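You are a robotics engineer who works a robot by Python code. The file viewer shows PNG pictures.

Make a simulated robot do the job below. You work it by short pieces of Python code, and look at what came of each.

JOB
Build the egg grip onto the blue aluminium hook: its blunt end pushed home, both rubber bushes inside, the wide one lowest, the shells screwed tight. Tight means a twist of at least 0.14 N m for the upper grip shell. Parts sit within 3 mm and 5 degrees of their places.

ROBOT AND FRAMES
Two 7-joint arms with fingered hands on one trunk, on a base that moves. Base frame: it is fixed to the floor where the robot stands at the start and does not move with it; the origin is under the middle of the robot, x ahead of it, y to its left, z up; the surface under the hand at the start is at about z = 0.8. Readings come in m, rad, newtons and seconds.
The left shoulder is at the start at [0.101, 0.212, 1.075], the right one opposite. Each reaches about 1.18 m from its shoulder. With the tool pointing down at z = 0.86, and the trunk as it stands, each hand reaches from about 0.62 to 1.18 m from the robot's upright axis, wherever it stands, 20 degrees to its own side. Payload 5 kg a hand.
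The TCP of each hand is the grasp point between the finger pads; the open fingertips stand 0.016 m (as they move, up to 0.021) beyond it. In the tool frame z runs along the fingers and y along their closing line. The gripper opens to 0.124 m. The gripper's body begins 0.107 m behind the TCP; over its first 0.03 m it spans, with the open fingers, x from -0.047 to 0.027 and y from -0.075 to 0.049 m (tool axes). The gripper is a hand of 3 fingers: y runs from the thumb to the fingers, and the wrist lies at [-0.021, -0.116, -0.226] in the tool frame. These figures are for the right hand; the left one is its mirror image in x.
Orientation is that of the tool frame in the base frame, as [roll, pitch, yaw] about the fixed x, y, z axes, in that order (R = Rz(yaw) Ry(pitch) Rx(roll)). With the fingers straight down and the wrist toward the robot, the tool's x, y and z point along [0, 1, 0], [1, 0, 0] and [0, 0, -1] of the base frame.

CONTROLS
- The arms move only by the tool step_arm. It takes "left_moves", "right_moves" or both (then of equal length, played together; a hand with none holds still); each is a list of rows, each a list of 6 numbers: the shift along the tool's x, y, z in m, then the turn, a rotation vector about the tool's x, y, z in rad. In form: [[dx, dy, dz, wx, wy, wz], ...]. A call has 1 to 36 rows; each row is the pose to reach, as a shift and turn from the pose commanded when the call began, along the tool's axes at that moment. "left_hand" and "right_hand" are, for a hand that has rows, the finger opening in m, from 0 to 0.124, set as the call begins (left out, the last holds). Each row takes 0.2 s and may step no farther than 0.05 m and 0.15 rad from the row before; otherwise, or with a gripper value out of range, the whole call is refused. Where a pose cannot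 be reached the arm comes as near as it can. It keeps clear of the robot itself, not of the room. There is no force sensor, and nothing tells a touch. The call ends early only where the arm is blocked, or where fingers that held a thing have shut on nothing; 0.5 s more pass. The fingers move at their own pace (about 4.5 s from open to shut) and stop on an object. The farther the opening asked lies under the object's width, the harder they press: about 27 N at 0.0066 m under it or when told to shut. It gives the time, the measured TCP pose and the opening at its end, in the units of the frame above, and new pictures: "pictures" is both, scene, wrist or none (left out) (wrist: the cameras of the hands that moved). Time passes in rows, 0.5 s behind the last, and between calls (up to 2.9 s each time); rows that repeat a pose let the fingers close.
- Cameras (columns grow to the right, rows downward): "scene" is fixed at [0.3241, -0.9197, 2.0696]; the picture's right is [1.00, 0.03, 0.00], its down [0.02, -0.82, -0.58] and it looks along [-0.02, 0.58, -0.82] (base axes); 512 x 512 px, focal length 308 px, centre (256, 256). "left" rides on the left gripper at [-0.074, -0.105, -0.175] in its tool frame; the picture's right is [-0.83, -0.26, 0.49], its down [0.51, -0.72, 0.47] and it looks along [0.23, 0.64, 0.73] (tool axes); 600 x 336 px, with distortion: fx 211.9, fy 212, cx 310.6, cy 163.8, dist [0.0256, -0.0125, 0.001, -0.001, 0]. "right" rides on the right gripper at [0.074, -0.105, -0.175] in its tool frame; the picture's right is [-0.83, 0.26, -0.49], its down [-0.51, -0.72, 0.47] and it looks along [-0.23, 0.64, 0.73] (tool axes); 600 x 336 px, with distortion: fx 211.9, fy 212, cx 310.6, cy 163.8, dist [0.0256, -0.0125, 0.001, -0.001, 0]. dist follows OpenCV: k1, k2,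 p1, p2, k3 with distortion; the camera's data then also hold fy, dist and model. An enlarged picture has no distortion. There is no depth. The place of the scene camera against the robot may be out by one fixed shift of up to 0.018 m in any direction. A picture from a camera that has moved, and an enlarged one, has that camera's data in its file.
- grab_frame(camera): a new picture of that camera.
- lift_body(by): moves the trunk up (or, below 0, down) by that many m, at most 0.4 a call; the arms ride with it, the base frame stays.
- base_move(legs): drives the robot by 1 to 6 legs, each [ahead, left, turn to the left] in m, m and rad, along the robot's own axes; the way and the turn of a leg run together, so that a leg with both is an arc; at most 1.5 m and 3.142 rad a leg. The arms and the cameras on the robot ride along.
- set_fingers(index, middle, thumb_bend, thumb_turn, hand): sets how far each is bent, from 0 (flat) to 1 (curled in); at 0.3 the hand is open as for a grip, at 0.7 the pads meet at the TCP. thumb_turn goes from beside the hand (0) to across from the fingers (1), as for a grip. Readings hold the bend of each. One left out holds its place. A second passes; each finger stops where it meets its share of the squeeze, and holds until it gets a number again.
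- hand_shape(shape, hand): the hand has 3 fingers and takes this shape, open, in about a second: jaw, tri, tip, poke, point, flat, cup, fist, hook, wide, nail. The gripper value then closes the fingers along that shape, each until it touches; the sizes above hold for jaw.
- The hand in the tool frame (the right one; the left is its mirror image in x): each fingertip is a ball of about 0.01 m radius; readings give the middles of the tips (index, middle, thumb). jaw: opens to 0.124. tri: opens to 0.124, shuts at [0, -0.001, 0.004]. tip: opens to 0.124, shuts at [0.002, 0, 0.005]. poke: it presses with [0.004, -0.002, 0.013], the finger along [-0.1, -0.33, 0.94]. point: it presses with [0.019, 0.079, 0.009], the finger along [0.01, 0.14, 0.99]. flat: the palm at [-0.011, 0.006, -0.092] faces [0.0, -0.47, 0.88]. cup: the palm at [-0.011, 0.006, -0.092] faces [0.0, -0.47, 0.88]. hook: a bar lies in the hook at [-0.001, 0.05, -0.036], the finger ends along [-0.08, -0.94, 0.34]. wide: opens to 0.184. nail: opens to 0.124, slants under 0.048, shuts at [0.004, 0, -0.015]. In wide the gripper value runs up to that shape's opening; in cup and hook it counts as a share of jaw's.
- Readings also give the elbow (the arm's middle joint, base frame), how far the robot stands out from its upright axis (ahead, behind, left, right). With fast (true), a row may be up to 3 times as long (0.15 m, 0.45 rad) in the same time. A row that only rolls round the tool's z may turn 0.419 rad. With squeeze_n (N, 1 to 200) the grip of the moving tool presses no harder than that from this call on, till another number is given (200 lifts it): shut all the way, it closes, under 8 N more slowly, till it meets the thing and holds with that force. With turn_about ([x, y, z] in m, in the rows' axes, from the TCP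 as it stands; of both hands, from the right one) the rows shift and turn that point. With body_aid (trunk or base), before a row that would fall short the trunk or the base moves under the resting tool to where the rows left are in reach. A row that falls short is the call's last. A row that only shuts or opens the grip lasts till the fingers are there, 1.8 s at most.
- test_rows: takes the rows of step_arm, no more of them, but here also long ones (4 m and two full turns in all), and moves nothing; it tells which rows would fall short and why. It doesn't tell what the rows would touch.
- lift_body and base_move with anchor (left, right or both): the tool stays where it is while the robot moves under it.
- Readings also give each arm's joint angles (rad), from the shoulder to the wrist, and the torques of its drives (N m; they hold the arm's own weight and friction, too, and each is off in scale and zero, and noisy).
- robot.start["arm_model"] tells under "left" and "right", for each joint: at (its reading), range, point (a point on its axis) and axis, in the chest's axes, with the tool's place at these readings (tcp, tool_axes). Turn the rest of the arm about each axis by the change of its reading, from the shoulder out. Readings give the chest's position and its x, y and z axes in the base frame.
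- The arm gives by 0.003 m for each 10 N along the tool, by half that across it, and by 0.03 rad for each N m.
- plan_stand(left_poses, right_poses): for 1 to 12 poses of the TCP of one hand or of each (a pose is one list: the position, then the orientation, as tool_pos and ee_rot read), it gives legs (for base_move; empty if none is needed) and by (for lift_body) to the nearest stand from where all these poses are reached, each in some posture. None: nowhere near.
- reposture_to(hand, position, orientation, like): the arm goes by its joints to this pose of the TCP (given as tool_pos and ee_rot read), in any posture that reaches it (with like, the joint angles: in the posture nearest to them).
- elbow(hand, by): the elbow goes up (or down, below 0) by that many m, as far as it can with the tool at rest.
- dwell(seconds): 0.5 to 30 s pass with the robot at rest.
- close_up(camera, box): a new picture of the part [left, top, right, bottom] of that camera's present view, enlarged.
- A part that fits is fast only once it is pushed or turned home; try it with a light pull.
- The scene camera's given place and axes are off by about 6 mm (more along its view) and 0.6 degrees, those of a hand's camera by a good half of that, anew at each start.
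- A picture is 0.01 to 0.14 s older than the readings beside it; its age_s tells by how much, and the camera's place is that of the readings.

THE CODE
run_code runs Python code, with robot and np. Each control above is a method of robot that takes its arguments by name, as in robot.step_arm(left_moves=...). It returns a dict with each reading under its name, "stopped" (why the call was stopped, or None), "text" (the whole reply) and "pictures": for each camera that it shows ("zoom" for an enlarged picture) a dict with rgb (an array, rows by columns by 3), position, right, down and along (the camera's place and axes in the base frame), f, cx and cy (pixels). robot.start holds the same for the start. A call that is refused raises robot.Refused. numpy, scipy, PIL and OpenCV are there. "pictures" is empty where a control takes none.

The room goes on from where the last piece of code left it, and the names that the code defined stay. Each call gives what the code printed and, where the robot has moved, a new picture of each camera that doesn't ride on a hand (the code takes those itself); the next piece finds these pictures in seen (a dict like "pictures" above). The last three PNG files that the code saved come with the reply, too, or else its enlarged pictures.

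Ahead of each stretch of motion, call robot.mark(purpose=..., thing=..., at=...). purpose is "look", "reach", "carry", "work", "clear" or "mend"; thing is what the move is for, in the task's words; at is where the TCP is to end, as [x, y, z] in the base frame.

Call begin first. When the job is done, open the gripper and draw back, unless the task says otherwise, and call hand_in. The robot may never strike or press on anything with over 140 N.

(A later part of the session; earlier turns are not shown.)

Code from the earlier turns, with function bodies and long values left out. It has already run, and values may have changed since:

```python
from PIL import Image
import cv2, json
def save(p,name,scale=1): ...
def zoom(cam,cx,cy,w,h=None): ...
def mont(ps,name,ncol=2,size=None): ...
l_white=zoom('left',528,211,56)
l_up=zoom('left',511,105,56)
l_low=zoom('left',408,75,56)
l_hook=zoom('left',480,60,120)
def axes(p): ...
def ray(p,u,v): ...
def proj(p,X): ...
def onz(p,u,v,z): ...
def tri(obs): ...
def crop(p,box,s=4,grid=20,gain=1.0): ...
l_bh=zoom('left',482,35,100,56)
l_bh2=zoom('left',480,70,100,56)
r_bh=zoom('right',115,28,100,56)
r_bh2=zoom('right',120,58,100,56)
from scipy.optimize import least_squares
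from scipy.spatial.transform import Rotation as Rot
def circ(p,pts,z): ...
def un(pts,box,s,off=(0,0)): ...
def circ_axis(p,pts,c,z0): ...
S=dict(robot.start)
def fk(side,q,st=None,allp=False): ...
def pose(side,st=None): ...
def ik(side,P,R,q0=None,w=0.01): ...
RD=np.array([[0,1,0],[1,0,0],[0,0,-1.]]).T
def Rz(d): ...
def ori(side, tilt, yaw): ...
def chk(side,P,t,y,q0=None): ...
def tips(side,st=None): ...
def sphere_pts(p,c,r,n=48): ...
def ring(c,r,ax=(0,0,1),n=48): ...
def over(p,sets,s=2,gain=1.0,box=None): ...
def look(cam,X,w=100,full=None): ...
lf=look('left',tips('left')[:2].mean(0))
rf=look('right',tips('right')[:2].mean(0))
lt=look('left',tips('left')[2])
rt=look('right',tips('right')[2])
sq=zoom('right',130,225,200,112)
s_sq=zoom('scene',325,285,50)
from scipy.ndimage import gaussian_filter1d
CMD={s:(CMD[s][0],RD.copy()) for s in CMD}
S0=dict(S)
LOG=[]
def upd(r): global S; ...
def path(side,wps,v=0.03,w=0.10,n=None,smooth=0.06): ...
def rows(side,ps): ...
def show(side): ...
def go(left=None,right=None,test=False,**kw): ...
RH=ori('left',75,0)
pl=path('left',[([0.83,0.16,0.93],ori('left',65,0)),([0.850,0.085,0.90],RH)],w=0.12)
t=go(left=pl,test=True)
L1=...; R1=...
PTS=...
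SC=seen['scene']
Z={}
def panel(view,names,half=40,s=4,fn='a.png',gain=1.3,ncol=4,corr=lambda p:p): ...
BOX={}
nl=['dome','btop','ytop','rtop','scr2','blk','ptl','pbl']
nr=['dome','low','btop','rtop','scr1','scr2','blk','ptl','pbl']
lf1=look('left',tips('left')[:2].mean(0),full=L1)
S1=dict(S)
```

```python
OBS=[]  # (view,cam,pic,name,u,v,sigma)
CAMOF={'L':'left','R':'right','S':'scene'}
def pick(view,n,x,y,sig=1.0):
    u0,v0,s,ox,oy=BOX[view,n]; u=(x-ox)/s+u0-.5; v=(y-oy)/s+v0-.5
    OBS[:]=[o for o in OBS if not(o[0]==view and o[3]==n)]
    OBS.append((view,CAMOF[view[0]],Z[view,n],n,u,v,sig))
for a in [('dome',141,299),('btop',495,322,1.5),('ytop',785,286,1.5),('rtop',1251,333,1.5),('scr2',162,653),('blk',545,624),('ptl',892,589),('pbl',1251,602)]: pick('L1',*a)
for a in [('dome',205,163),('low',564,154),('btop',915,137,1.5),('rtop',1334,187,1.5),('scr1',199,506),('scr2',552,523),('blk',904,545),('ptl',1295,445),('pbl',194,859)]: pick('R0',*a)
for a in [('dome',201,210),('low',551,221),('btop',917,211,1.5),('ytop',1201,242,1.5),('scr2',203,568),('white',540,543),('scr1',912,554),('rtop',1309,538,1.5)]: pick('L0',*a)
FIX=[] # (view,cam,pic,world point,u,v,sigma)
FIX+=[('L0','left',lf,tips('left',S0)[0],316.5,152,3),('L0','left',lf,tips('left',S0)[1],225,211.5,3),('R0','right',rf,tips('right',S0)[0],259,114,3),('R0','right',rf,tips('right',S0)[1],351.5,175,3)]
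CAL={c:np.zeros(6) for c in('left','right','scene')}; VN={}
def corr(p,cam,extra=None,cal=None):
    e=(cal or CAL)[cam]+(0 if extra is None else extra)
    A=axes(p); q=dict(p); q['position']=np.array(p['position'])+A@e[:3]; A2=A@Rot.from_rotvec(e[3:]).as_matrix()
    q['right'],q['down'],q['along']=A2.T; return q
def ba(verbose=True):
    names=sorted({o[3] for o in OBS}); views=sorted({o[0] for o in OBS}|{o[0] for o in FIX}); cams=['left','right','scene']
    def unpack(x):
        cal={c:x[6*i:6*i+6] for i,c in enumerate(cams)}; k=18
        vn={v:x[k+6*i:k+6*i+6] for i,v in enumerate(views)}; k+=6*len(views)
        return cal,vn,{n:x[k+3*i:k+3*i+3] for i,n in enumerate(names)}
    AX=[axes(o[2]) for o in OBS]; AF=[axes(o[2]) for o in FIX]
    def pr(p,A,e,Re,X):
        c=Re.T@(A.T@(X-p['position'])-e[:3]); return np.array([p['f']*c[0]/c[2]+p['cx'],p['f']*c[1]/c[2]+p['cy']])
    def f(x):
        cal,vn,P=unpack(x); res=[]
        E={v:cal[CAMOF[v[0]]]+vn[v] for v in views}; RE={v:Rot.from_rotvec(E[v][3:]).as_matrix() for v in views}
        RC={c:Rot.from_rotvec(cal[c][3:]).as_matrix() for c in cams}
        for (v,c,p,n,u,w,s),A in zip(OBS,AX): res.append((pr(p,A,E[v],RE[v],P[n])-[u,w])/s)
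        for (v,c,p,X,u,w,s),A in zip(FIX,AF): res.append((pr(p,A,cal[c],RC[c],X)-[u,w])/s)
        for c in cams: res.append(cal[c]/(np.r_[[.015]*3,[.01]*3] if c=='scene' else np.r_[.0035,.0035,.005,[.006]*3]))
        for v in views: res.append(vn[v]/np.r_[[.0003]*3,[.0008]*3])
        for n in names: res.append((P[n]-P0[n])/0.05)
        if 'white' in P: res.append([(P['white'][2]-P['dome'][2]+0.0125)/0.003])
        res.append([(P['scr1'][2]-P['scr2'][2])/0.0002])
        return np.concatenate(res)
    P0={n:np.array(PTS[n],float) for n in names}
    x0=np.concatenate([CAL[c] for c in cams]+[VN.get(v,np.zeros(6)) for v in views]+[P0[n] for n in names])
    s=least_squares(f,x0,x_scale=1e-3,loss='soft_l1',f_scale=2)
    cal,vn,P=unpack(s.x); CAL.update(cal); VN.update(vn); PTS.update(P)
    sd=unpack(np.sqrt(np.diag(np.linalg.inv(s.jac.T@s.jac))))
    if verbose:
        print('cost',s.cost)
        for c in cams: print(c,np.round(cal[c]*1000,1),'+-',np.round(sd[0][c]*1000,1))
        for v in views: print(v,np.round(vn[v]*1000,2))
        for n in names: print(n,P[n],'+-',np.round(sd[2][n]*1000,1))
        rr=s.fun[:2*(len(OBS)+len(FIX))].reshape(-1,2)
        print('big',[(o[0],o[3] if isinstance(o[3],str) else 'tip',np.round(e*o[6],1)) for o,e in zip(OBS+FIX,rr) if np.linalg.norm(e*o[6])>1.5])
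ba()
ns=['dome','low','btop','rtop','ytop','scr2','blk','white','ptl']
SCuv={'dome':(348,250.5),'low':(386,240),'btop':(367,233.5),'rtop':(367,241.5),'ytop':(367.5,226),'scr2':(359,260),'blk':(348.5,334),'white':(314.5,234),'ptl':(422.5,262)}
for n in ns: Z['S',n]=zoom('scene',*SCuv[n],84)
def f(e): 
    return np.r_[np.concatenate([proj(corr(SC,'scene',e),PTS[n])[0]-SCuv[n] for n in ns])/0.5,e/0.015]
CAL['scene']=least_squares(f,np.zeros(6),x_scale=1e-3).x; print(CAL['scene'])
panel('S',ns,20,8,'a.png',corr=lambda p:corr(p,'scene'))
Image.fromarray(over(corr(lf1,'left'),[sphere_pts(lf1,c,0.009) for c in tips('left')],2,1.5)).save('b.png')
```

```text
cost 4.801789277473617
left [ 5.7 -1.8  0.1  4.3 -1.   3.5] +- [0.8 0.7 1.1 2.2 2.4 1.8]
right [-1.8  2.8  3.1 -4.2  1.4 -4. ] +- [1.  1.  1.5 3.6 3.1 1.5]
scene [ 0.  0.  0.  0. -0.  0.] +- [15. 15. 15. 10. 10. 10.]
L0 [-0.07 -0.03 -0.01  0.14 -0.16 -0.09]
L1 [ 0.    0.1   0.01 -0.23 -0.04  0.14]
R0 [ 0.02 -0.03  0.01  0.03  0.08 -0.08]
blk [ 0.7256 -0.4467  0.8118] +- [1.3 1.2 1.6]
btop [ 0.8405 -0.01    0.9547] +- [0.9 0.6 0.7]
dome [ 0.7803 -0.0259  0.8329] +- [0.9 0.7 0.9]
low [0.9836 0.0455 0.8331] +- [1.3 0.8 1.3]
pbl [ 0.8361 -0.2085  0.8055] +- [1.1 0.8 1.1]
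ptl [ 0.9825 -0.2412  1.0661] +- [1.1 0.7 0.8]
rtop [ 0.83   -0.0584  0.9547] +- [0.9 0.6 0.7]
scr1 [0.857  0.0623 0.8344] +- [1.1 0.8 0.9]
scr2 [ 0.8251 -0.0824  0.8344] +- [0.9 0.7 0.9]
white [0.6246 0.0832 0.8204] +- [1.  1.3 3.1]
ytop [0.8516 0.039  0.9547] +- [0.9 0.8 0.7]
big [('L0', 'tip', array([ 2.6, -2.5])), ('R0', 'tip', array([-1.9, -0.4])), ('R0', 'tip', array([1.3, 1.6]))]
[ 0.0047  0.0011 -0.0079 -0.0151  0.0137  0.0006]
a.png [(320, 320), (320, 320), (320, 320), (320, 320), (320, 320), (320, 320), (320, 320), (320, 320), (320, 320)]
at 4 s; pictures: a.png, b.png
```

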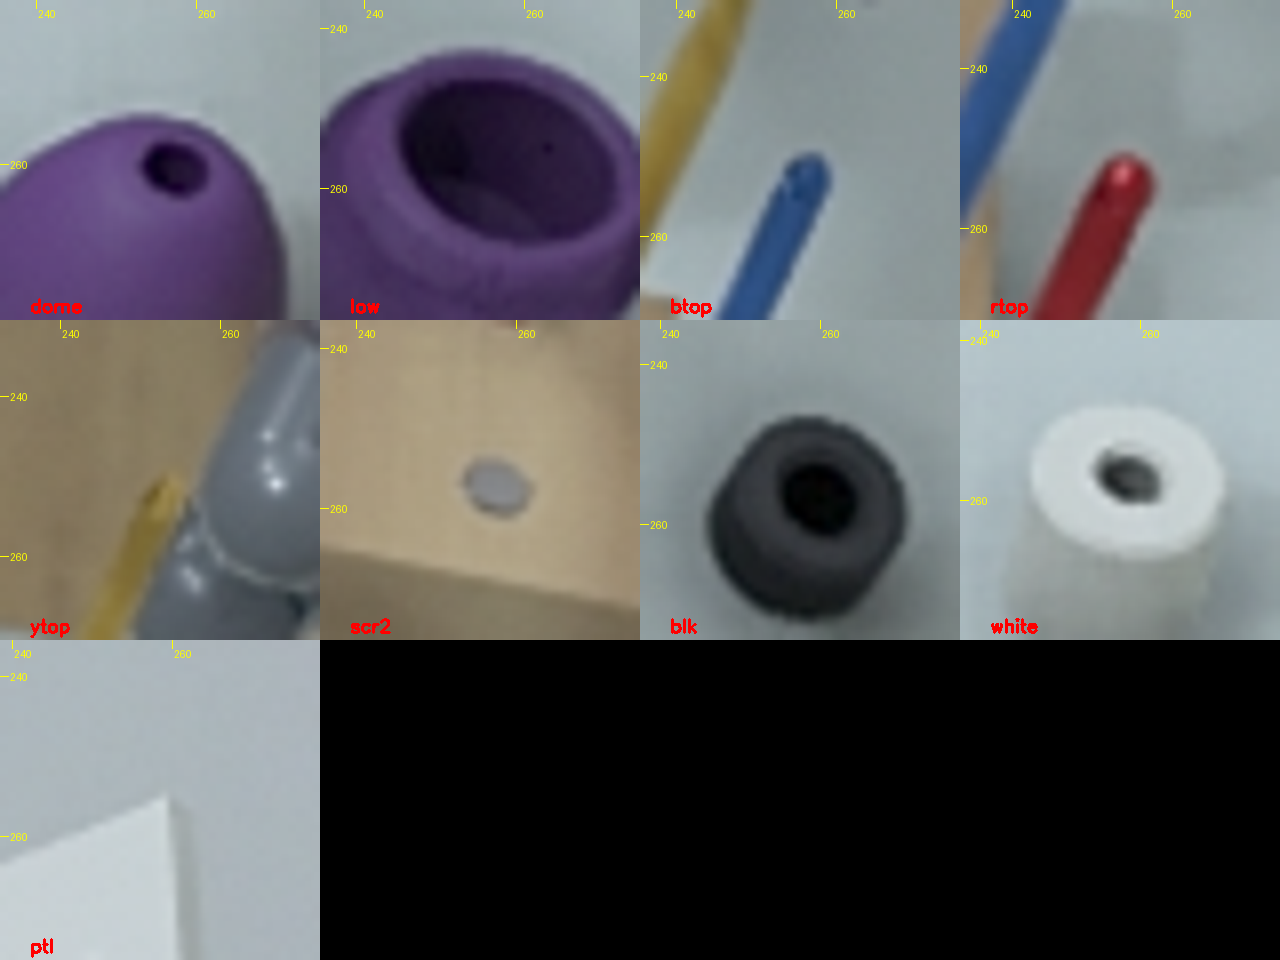

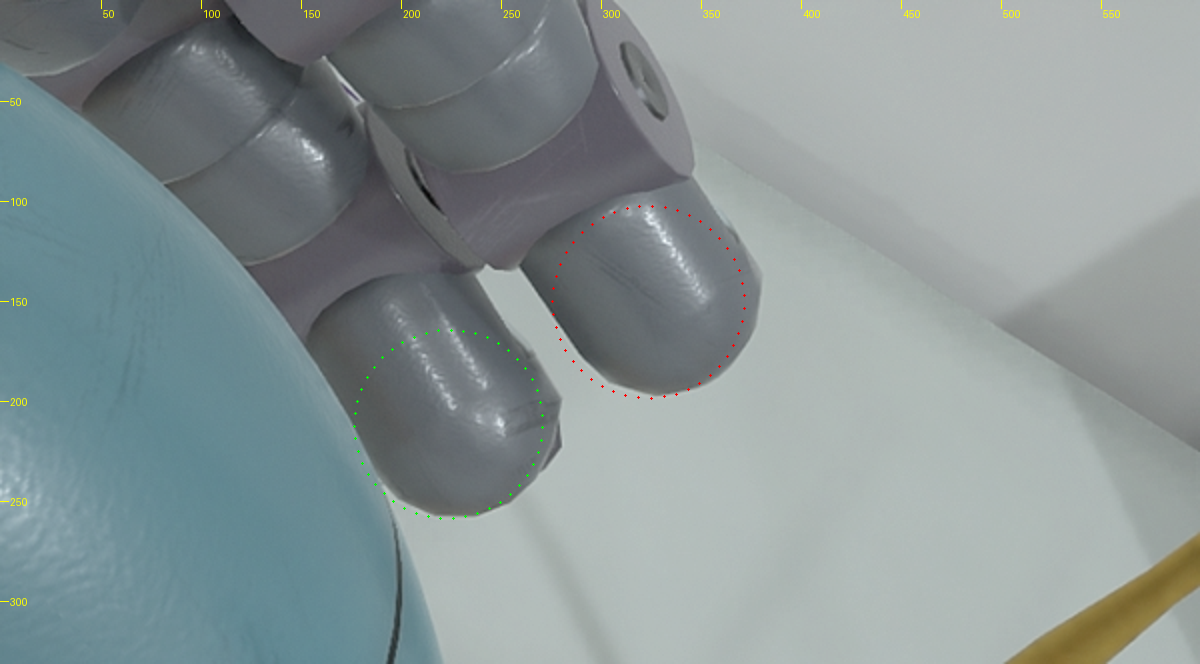

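```python
for a in [('dome',174,169,.5),('low',508,160,.5),('btop',811,162,1),('rtop',1127,163,1),('ytop',172,480,1),('scr2',497,488,.5),('blk',819,498,.5),('white',1128,478,.5),('ptl',166,795,.7)]: pick('S',*a)
FIX+=[('L1','left',lf1,tips('left',S1)[0],327,147,3),('L1','left',lf1,tips('left',S1)[1],227,209,3)]
ba()
from scipy.ndimage import map_coordinates
def blueness(p):
    a=np.asarray(p['rgb']).astype(float); return (a[...,2]-a[...,0])/(a.sum(2)+30)-2*np.maximum(0,a[...,0]-a[...,1])/(a.sum(2)+30)
def rod_obs(p,A,B,n=30,half=45,thr=0.13):
    bl=blueness(p); out=[]
    a,b=proj(p,[A,B]); d=(b-a)/np.linalg.norm(b-a); nn=np.array([-d[1],d[0]]); ax=(B-A)/np.linalg.norm(B-A)
    H,W=bl.shape
    for t in np.linspace(0,1,n):
        X=A+t*(B-A); c=proj(p,X)[0]; s=np.arange(-half,half,.25); Q=c+np.outer(s,nn)
        if Q.min()<1 or Q[:,0].max()>W-2 or Q[:,1].max()>H-2: continue
        val=np.mean([map_coordinates(bl,[(Q+k*d)[:,1],(Q+k*d)[:,0]],order=1) for k in(-1,0,1)],0); m=np.where(val>thr)[0]
        if len(m)<6 or m[0]==0 or m[-1]==len(s)-1: continue
        o,d1=ray(p,*Q[m[0]]); _,d2=ray(p,*Q[m[-1]]); dm=(d1+d2); dm/=np.linalg.norm(dm); nr=np.cross(dm,ax); nr/=np.linalg.norm(nr)
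        out.append((o,dm,abs((d1-d2)@nr)*np.linalg.norm(X-o),X[2]))
    return out
def rod_fit(obs,z0,c0):
    def f(x):
        ax=np.array([x[2],x[3],1]); r=[]
        for o,d,w,z in obs:
            n=np.cross(d,ax); r.append((np.array([x[0],x[1],z0])-o)@n/np.linalg.norm(n))
        return np.r_[np.array(r)*1000,x[2:]*0.1,(x[:2]-c0[:2])*1]
    s=least_squares(f,[c0[0],c0[1],0,0],loss='soft_l1',f_scale=0.2,x_scale=1e-3); return s.x,np.std(s.fun)
A=np.r_[PTS['btop'][:2],0.84];B=np.r_[PTS['btop'][:2],0.952]
lz=look('left',(A+B)/2,full=L1)
allo=[]
for p,c,v in((lz,'left','L1'),(l_bh,'left','L0'),(l_bh2,'left','L0'),(r_bh,'right','R0'),(r_bh2,'right','R0')):
    o=rod_obs(corr(p,c,VN[v]),A,B); print(v,[(round(z,3),round(w*1000,1)) for _,_,w,z in o[::2] for z,w in [(float(z),float(w))]]); allo+=[k for k in o if k[3]<0.91]
print(rod_fit(allo,0.895,A))
```

```text
cost 8.248458975623926
left [ 5.5 -1.4 -0.1  4.5 -1.2  3.9] +- [0.7 0.6 1.  2.  2.2 1.5]
right [-1.9  2.8  3.1 -4.3  1.3 -4.2] +- [0.9 0.9 1.3 3.  2.8 1.4]
scene [ 16.9   1.3  -7.8 -13.5   5.8   5.3] +- [4.1 4.5 2.7 2.9 2.7 2.6]
L0 [-0.05  0.   -0.02  0.05 -0.18 -0.05]
L1 [ 0.02  0.04  0.03 -0.09  0.02  0.06]
R0 [-0.01 -0.    0.02 -0.03  0.02 -0.07]
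S [ 0.01  0.   -0.   -0.07  0.04  0.03]
blk [ 0.7256 -0.4467  0.8114] +- [1.2 1.  1.2]
btop [ 0.8404 -0.01    0.9544] +- [0.7 0.6 0.7]
dome [ 0.7802 -0.0258  0.8325] +- [0.8 0.6 0.8]
low [0.9837 0.0457 0.8328] +- [1.  0.7 1. ]
pbl [ 0.836  -0.2084  0.8051] +- [0.9 0.8 0.9]
ptl [ 0.9823 -0.2411  1.0659] +- [0.9 0.7 0.8]
rtop [ 0.8299 -0.0584  0.9544] +- [0.7 0.6 0.7]
scr1 [0.8569 0.0625 0.834 ] +- [0.9 0.8 0.8]
scr2 [ 0.825  -0.0823  0.834 ] +- [0.8 0.7 0.8]
white [0.624  0.0841 0.8217] +- [0.8 0.6 1.4]
ytop [0.8516 0.039  0.9544] +- [0.8 0.6 0.7]
big [('L0', 'tip', array([ 4. , -3.8])), ('R0', 'tip', array([-1.6, -0.8])), ('R0', 'tip', array([1.6, 1.2])), ('L1', 'tip', array([-1.6,  1.9])), ('L1', 'tip', array([-1.4,  0.9]))]
L1 [(0.848, 5.0), (0.855, 5.4), (0.863, 5.6), (0.871, 5.6), (0.879, 5.7), (0.886, 5.7), (0.894, 5.7), (0.902, 5.8), (0.91, 5.7), (0.917, 5.1), (0.925, 4.8), (0.933, 4.8), (0.94, 4.6), (0.948, 4.2)]
L0 [(0.886, 5.5), (0.894, 5.6), (0.902, 5.6), (0.91, 5.6), (0.917, 5.0), (0.925, 4.7), (0.933, 4.7), (0.94, 4.2), (0.948, 3.1)]
L0 [(0.84, 3.6), (0.848, 4.0), (0.855, 4.7), (0.863, 5.0), (0.871, 5.2), (0.879, 5.4), (0.886, 5.5), (0.894, 5.6), (0.902, 5.6), (0.91, 5.6), (0.917, 5.1)]
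R0 [(0.871, 5.4), (0.879, 5.5), (0.886, 5.4), (0.894, 5.5), (0.902, 5.6), (0.91, 5.5), (0.917, 5.0), (0.925, 4.6), (0.933, 4.7), (0.94, 4.5), (0.948, 4.3)]
R0 [(0.84, 3.5), (0.848, 4.3), (0.855, 4.8), (0.863, 5.2), (0.871, 5.3), (0.879, 5.4), (0.886, 5.4), (0.894, 5.5), (0.902, 5.5), (0.91, 5.5)]
(array([ 0.8409, -0.01  , -0.0017,  0.0005]), np.float64(0.05993500665878779))
at 4 s; pictures: 072_zoom.png
```

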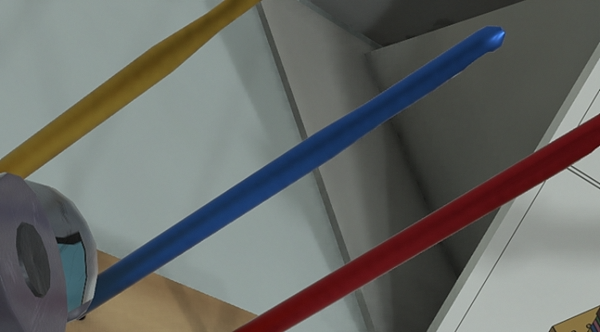

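```python
Pg=np.array([0.8409,-0.010,0.892])-RH@np.array([0.004,0,0.0035])
print(Pg)
robot.mark(purpose='reach',thing='blue aluminium hook',at=Pg.tolist())
r=go(left=path('left',[(Pg,RH)],v=0.025),left_hand=0.032)
if not r['stopped']:
    r=go(left=[(Pg,RH)],left_hand=0.0,pictures='wrist')
L2=r['pictures']['left']; S2=dict(S); save(L2,'a.png',2)
a=look('left',[0.841,-0.01,0.915],full=L2); b=look('right',[0.841,-0.01,0.895]); c=look('left',[0.841,-0.01,0.85],full=L2); d=look('scene',[0.841,0.02,0.895],60)
mont([a,b,c,d],'b.png')
```

```text
[ 0.8409 -0.0077  0.8968]
left pos [ 0.8408 -0.0067  0.8964] err mm [-0.1  1.  -0.4] rot err [ 0.003  -0.0041  0.0003] gap 0.0319 
  tips [[-0.0083, 0.0257, 0.0043], [0.0146, 0.0244, 0.0048], [-0.0004, -0.026, 0.003]] bend [0.6, 0.6, 0.6, 1.0] 
  q [1.218, 0.386, -0.36, 1.77, 1.161, -0.881, 0.949] tau [38.65, 6.64, 9.83, 13.9, 0.68, 1.31, -0.19] elbow [0.3745, 0.3821, 0.7162] chest [0.0849, -0.0008, 1.087]
t 5.5 rows 6
left pos [ 0.8394 -0.0065  0.8966] err mm [-1.5  1.2 -0.2] rot err [ 0.0059 -0.007  -0.0001] gap 0.0018 
  tips [[-0.0037, 0.0066, 0.0041], [0.0147, 0.008, 0.0044], [0.0017, -0.0123, 0.0028]] bend [0.7, 0.7, 0.68, 1.0] 
  q [1.218, 0.386, -0.36, 1.77, 1.161, -0.881, 0.948] tau [36.91, 6.64, 8.0, 12.63, 0.91, 0.65, -0.23] elbow [0.3745, 0.3821, 0.7162] chest [0.0849, -0.0008, 1.087]
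t 7.6 rows 1
b.png [(600, 332), (600, 332), (600, 332), (512, 512)]
at 8 s; pictures: scene, a.png, b.png
```

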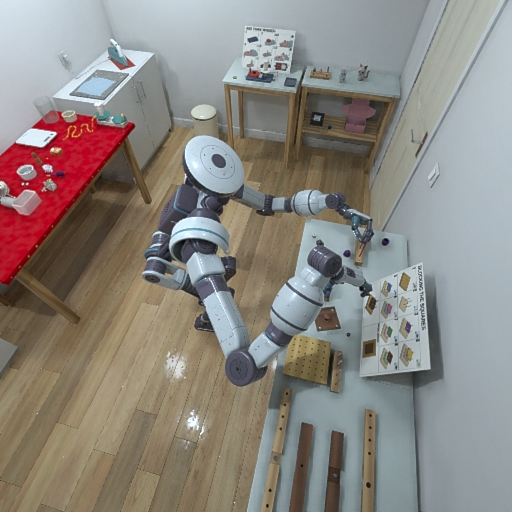

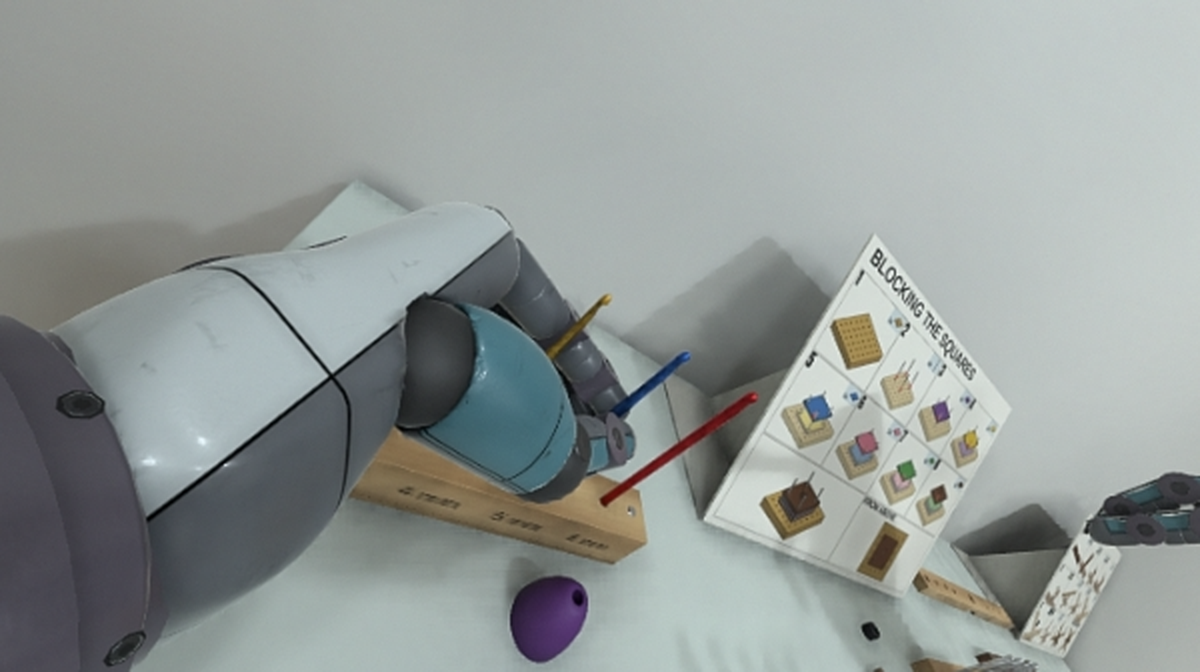

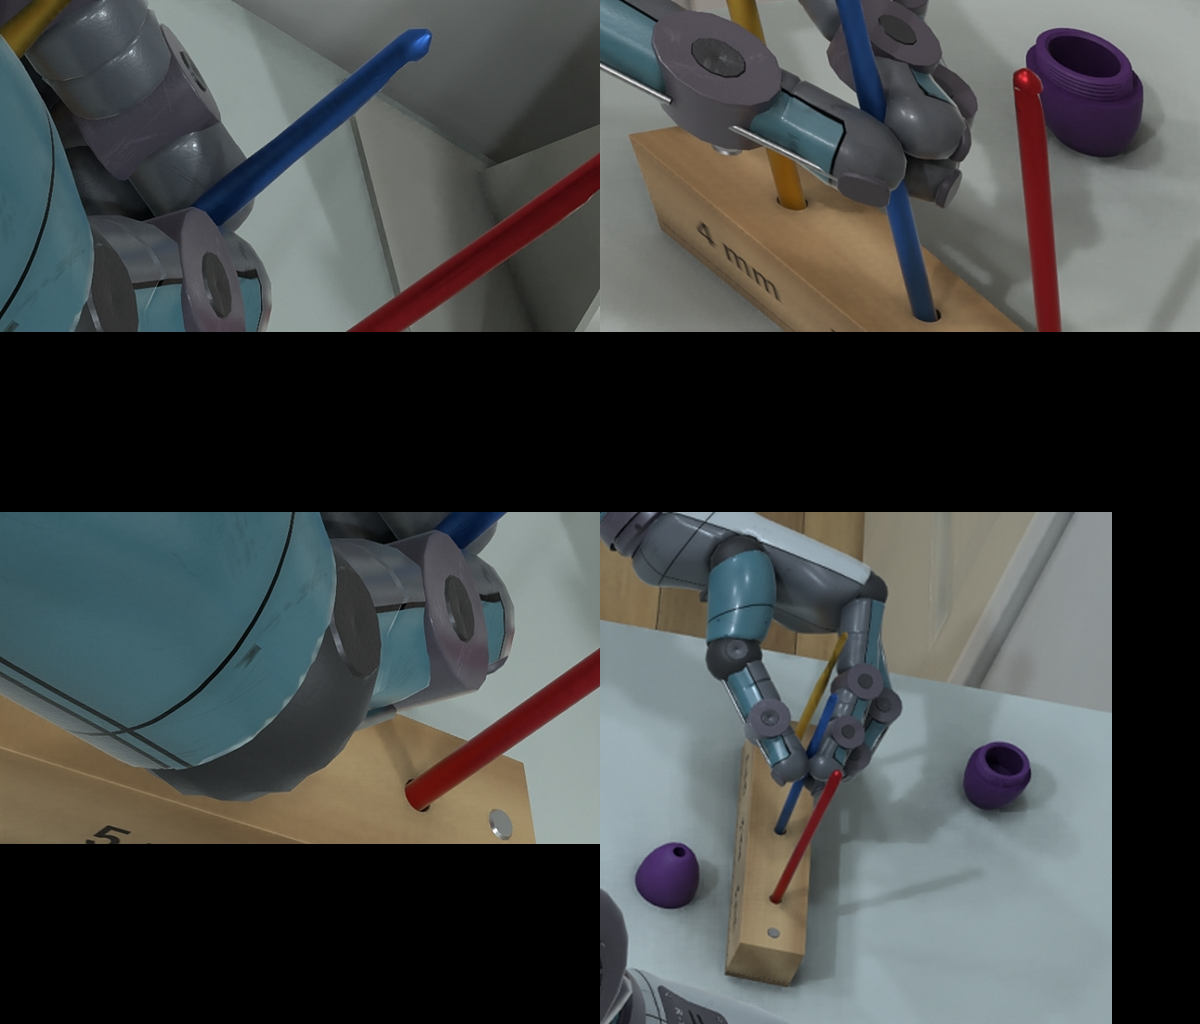

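```python
def meas_rod(A,B,cams=('left','right','scene'),excl=(),nz=2,keep=None,thr=0.13):
    obs=[];pics=[]
    for cam in cams:
        full=corr(robot.grab_frame(camera=cam)['pictures'][cam],cam)
        for t in ([.5] if cam=='scene' else (np.arange(nz)+.5)/nz):
            p=corr(look(cam,A+t*(B-A),84 if cam=='scene' else 100,full=full),cam); pics.append((cam,p))
    return fit_pics(pics,A,B,excl,thr)+(pics,)
def fit_pics(pics,A,B,excl=(),thr=0.13):
    obs=[]
    for cam,p in pics:
        o=rod_obs(p,A,B,60,20 if cam=='scene' else 55,thr)
        o=[k for k in o if 0.0043<k[2]<(0.0075 if cam=='scene' else 0.0063) and not any(a<k[3]<b for a,b in excl)]
        print(cam,len(o),end='; '); obs+=o[::3] if cam=='scene' else o
    z0=(A[2]+B[2])/2; x,sd=rod_fit(obs,z0,(A+B)/2); ax=np.array([x[2],x[3],1]); ax/=np.linalg.norm(ax)
    C=np.array([x[0],x[1],z0]); print('\nrod',C,ax,'sd',round(sd,2)); return C,ax
def atz(C,ax,z): return C+ax*(z-C[2])/ax[2]
def rodline(C,ax,z0,z1,n=30): return np.array([atz(C,ax,z) for z in np.linspace(z0,z1,n)])
C,ax,pics=meas_rod(np.array([0.840,-0.009,0.84]),np.array([0.838,-0.008,0.94]))
print(atz(C,ax,0.834),atz(C,ax,0.954))
yl=corr(look('left',PTS['ytop']),'left')
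mont([over(p,[rodline(C,ax,0.834,0.9544),[PTS['ytop'],PTS['rtop'],PTS['scr2']]],1) for c,p in pics+[('left',yl)]],'a.png')
```

```text
left 2; left 22; right 22; right 27; scene 20; 
rod [ 0.8406 -0.0064  0.89  ] [-0.0218  0.0348  0.9992] sd 0.14
[ 0.8418 -0.0083  0.834 ] [ 0.8392 -0.0042  0.954 ]
a.png [(600, 332), (600, 332), (600, 332), (600, 332), (512, 512), (600, 332)]
at 8 s; pictures: a.png
```

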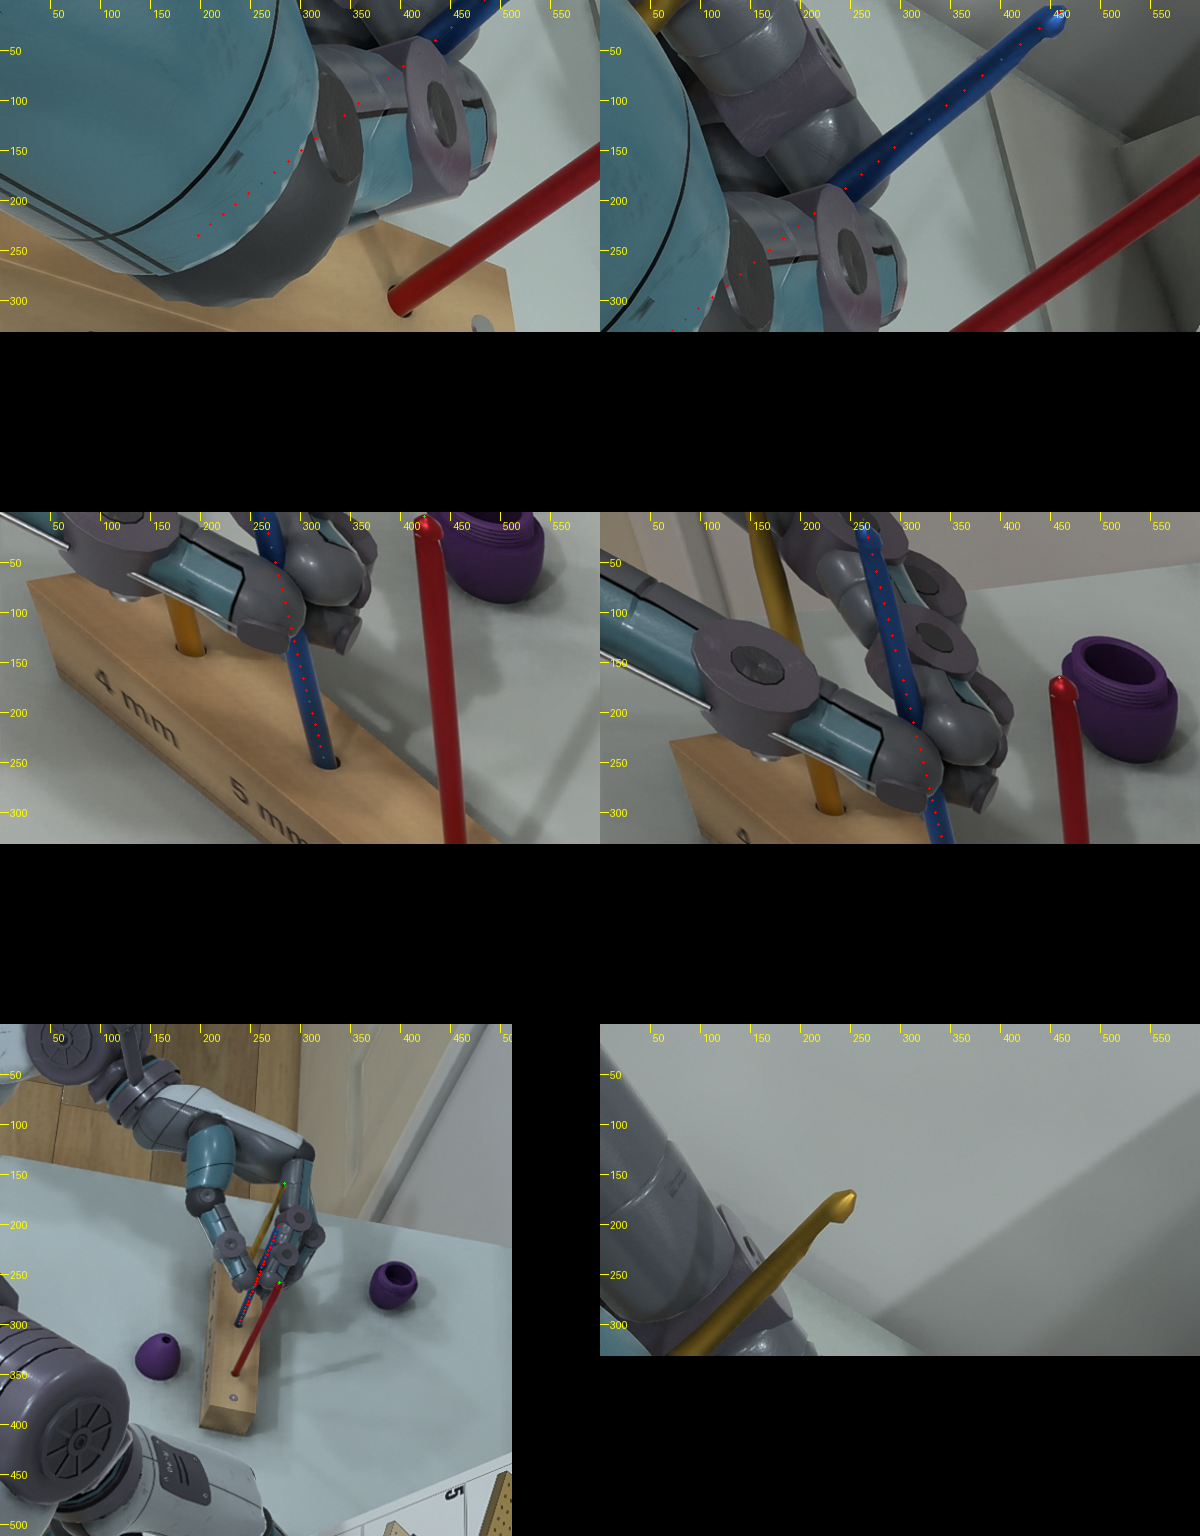

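```python
def align(ax):
    v=np.cross(ax,[0,0,1.]); s=np.linalg.norm(v); return Rot.from_rotvec(v/max(s,1e-12)*np.arcsin(s)).as_matrix()
Pm,Rm=pose('left')
tip_t=Rm.T@(atz(C,ax,0.8045)-Pm); ax_t=Rm.T@ax; print(tip_t,ax_t)
RH2=align(RH@ax_t)@RH
Pov=np.array([0.9837,0.0457,0.848])-RH2@tip_t; print(Pov)
P0=CMD['left'][0]
wl=[(P0+np.array([0,0,0.04]),RH),(P0+np.array([0,0,0.105]),RH),(np.array([0.955,0.04,1.0]),RH2),(Pov,RH2)]
pl=path('left',wl,v=0.022,smooth=0.05)
print(np.array([p for p,_ in pl]))
RT=ori('right',25,0)
pr_=path('right',[([0.62,-0.035,0.98],RT)],n=len(pl))
t=go(left=pl,right=pr_,test=True)
if 'every row is in reach' in t:
    robot.mark(purpose='carry',thing='blue aluminium hook',at=Pov.tolist())
    r=go(left=pl,right=pr_,right_hand=0.045,pictures='wrist')
    L3=r['pictures']['left']; R3=r['pictures']['right']; S3=dict(S); save(L3,'a.png',2); save(R3,'b.png',2)
```

```text
[0.0881 0.0024 0.0271] [-0.9545 -0.0148 -0.2979]
[0.9827 0.0454 0.9402]
[[ 0.8409 -0.0077  0.8996]
 [ 0.8409 -0.0077  0.9081]
 [ 0.8409 -0.0077  0.9223]
 [ 0.8409 -0.0077  0.9421]
 [ 0.8409 -0.0076  0.9625]
 [ 0.8415 -0.0074  0.9822]
 [ 0.8471 -0.0051  0.9965]
 [ 0.8616  0.001   1.001 ]
 [ 0.88    0.0087  1.0012]
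 [ 0.8988  0.0165  1.0009]
 [ 0.9177  0.0244  1.0006]
 [ 0.9362  0.0321  0.9998]
 [ 0.9523  0.0383  0.9946]
 [ 0.9634  0.0415  0.9807]
 [ 0.972   0.0433  0.9633]
 [ 0.9779  0.0444  0.9504]
 [ 0.9815  0.0451  0.9428]
 [ 0.9827  0.0454  0.9402]]
every row is in reach
left fingertips at the last pose, as now bent (base frame): [[0.988, 0.04, 0.943], [0.99, 0.046, 0.924], [0.97, 0.043, 0.938]]
right fingertips at the last pose, as now bent (base frame): [[0.692, -0.025, 0.98], [0.693, -0.047, 0.969], [0.549, -0.034, 0.978]]
left pos [0.9828 0.0446 0.94  ] err mm [ 0.1 -0.8 -0.2] rot err [-0.0002  0.0021 -0.0011] gap 0.0 
  tips [[-0.0089, 0.0052, 0.0051], [0.0163, 0.0061, 0.0048], [0.0027, -0.01, 0.002]] bend [0.7, 0.71, 0.68, 1.0] 
  q [1.511, 0.321, -0.337, 1.314, 1.316, -0.976, 0.703] tau [48.78, 4.99, 8.29, 14.68, 1.09, 1.07, -0.15] elbow [0.4737, 0.3521, 0.8046] chest [0.0852, -0.0003, 1.0864]
right pos [ 0.6202 -0.0347  0.981 ] err mm [0.2 0.3 1. ] rot err [-0.0043  0.0033 -0.0013] gap 0.0447 
  tips [[0.0082, 0.0318, 0.0045], [-0.015, 0.0322, 0.0049], [0.0003, -0.0332, 0.0042]] bend [0.56, 0.56, 0.56, 1.0] 
  q [1.705, 0.693, -0.705, 2.353, -2.119, 1.709, -1.73] tau [28.01, 8.0, 9.75, 1.21, -0.62, -0.91, 0.04] elbow [0.4503, -0.501, 0.9121] chest [0.0852, -0.0003, 1.0864]
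t 11.7 rows 18
at 12 s; pictures: scene, a.png, b.png
```

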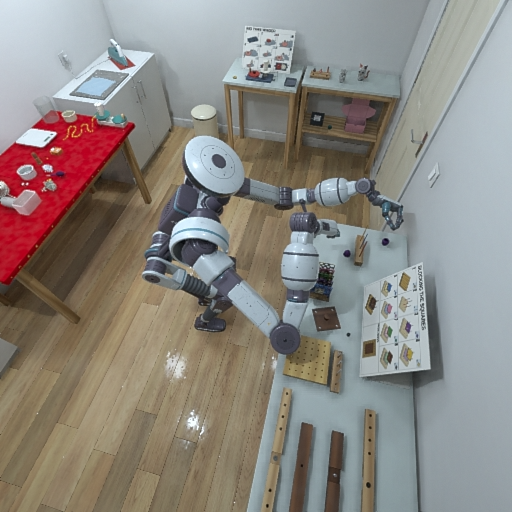

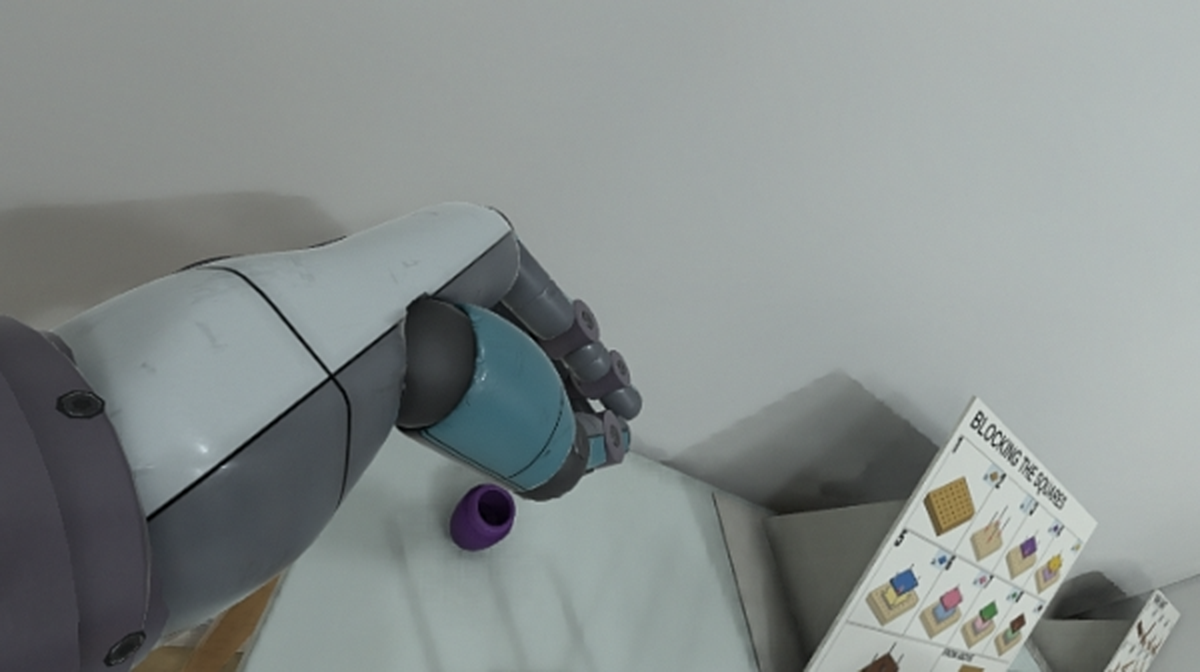

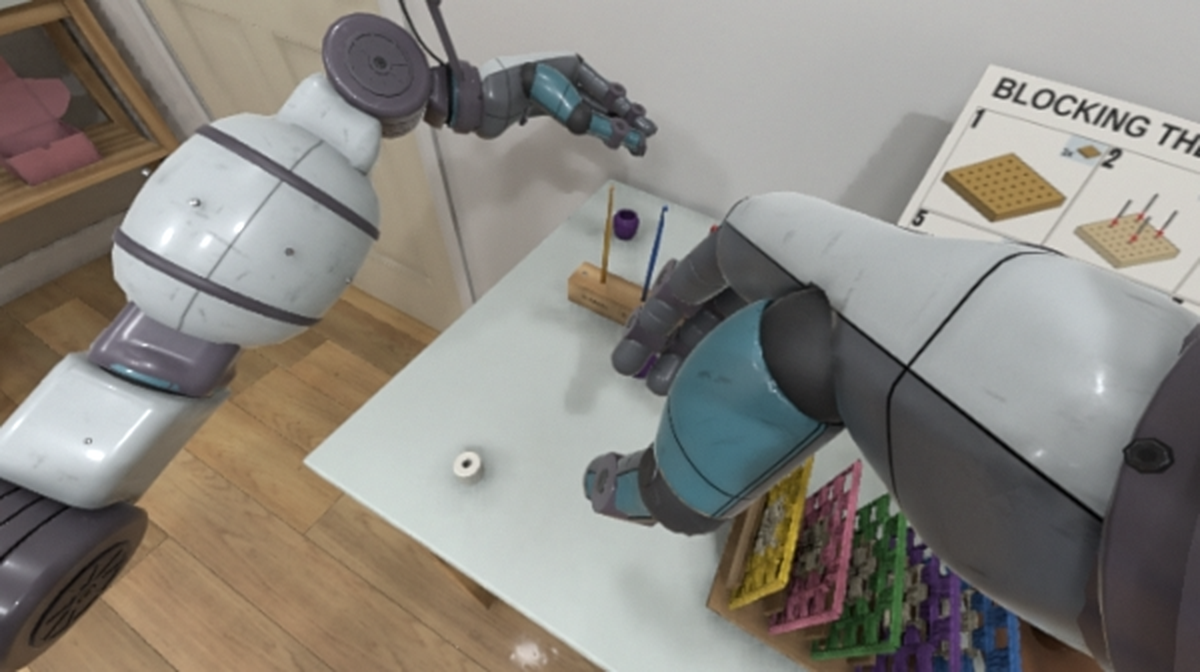

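```python
print(r['text'])
Z['L3','low']=look('left',PTS['low'],full=corr(L3,'left'))
Z['L3','ptl']=look('left',PTS['ptl'],full=corr(L3,'left'))
for n in ['low','white','scr1','ytop','btop','ptl']: Z['R3',n]=look('right',PTS[n],full=corr(R3,'right'))
hz=look('right',[0.845,0.0,0.90],120,full=corr(R3,'right')); fz=look('right',Pov,full=corr(R3,'right')); sz=look('scene',[0.90,0.02,0.90],84); lfz=look('left',Pov)
mont([crop(Z['L3','low'],(200,70,400,240),3,gain=2.2),hz,over(corr(fz,'right'),[sphere_pts(fz,c,0.009) for c in tips('left')],3,1.3,(180,80,380,250)),sz,over(corr(lfz,'left'),[sphere_pts(lfz,c,0.009) for c in tips('left')],1,1.3)],'a.png')
panel('L3',['low','ptl'],60,4,'b.png',corr=lambda p:corr(p,'left'),gain=1.8)
panel('R3',['low','white','scr1','ytop','btop','ptl'],40,4,'c.png',corr=lambda p:corr(p,'right'),ncol=3)
```

```text
clock: 11.7
left_tool_pos: [0.9828, 0.0446, 0.94]
left_ee_rot: [-3.085, 1.268, 1.624]
left_finger_gap: 0.0
left_shape: jaw
left_bend: [0.7, 0.71, 0.68, 1.0]
left_fingertips: [[-0.0089, 0.0052, 0.0051], [0.0163, 0.0061, 0.0048], [0.0027, -0.01, 0.002]]
left_joint angles: [1.511, 0.321, -0.337, 1.314, 1.316, -0.976, 0.703]
left_joint torques: [48.78, 4.99, 8.29, 14.68, 1.09, 1.07, -0.15]
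left_elbow: [0.4737, 0.3521, 0.8046]
right_tool_pos: [0.6202, -0.0347, 0.981]
right_ee_rot: [-3.138, -0.432, 1.568]
right_finger_gap: 0.0447
right_shape: jaw
right_bend: [0.56, 0.56, 0.56, 1.0]
right_fingertips: [[0.0082, 0.0318, 0.0045], [-0.015, 0.0322, 0.0049], [0.0003, -0.0332, 0.0042]]
right_joint angles: [1.705, 0.693, -0.705, 2.353, -2.119, 1.709, -1.73]
right_joint torques: [28.01, 8.0, 9.75, 1.21, -0.62, -0.91, 0.04]
right_elbow: [0.4503, -0.501, 0.9121]
left joints allow a turn about the tool's z of: [1.571, -2.094]
right joints allow a turn about the tool's z of: [5.236, -1.047]
trunk travel left (down, up): [-0.264, 0.3]
robot x, y, heading: [0.0008, -0.0003, 0.002]
stands out: [1.041, 0.299, 0.435, 0.593]
chest position: [0.0852, -0.0003, 1.0864]
chest axes: [[0.8013, 0.0, -0.5982], [0.0, 1.0, 0.0], [0.5982, 0.0, 0.8013]]
a.png [(600, 510), (600, 332), (600, 510), (512, 512), (600, 332)]
b.png [(480, 480), (480, 480)]
c.png [(320, 320), (320, 320), (320, 320), (320, 320), (320, 320), (320, 320)]
at 12 s; pictures: a.png, b.png, c.png
```

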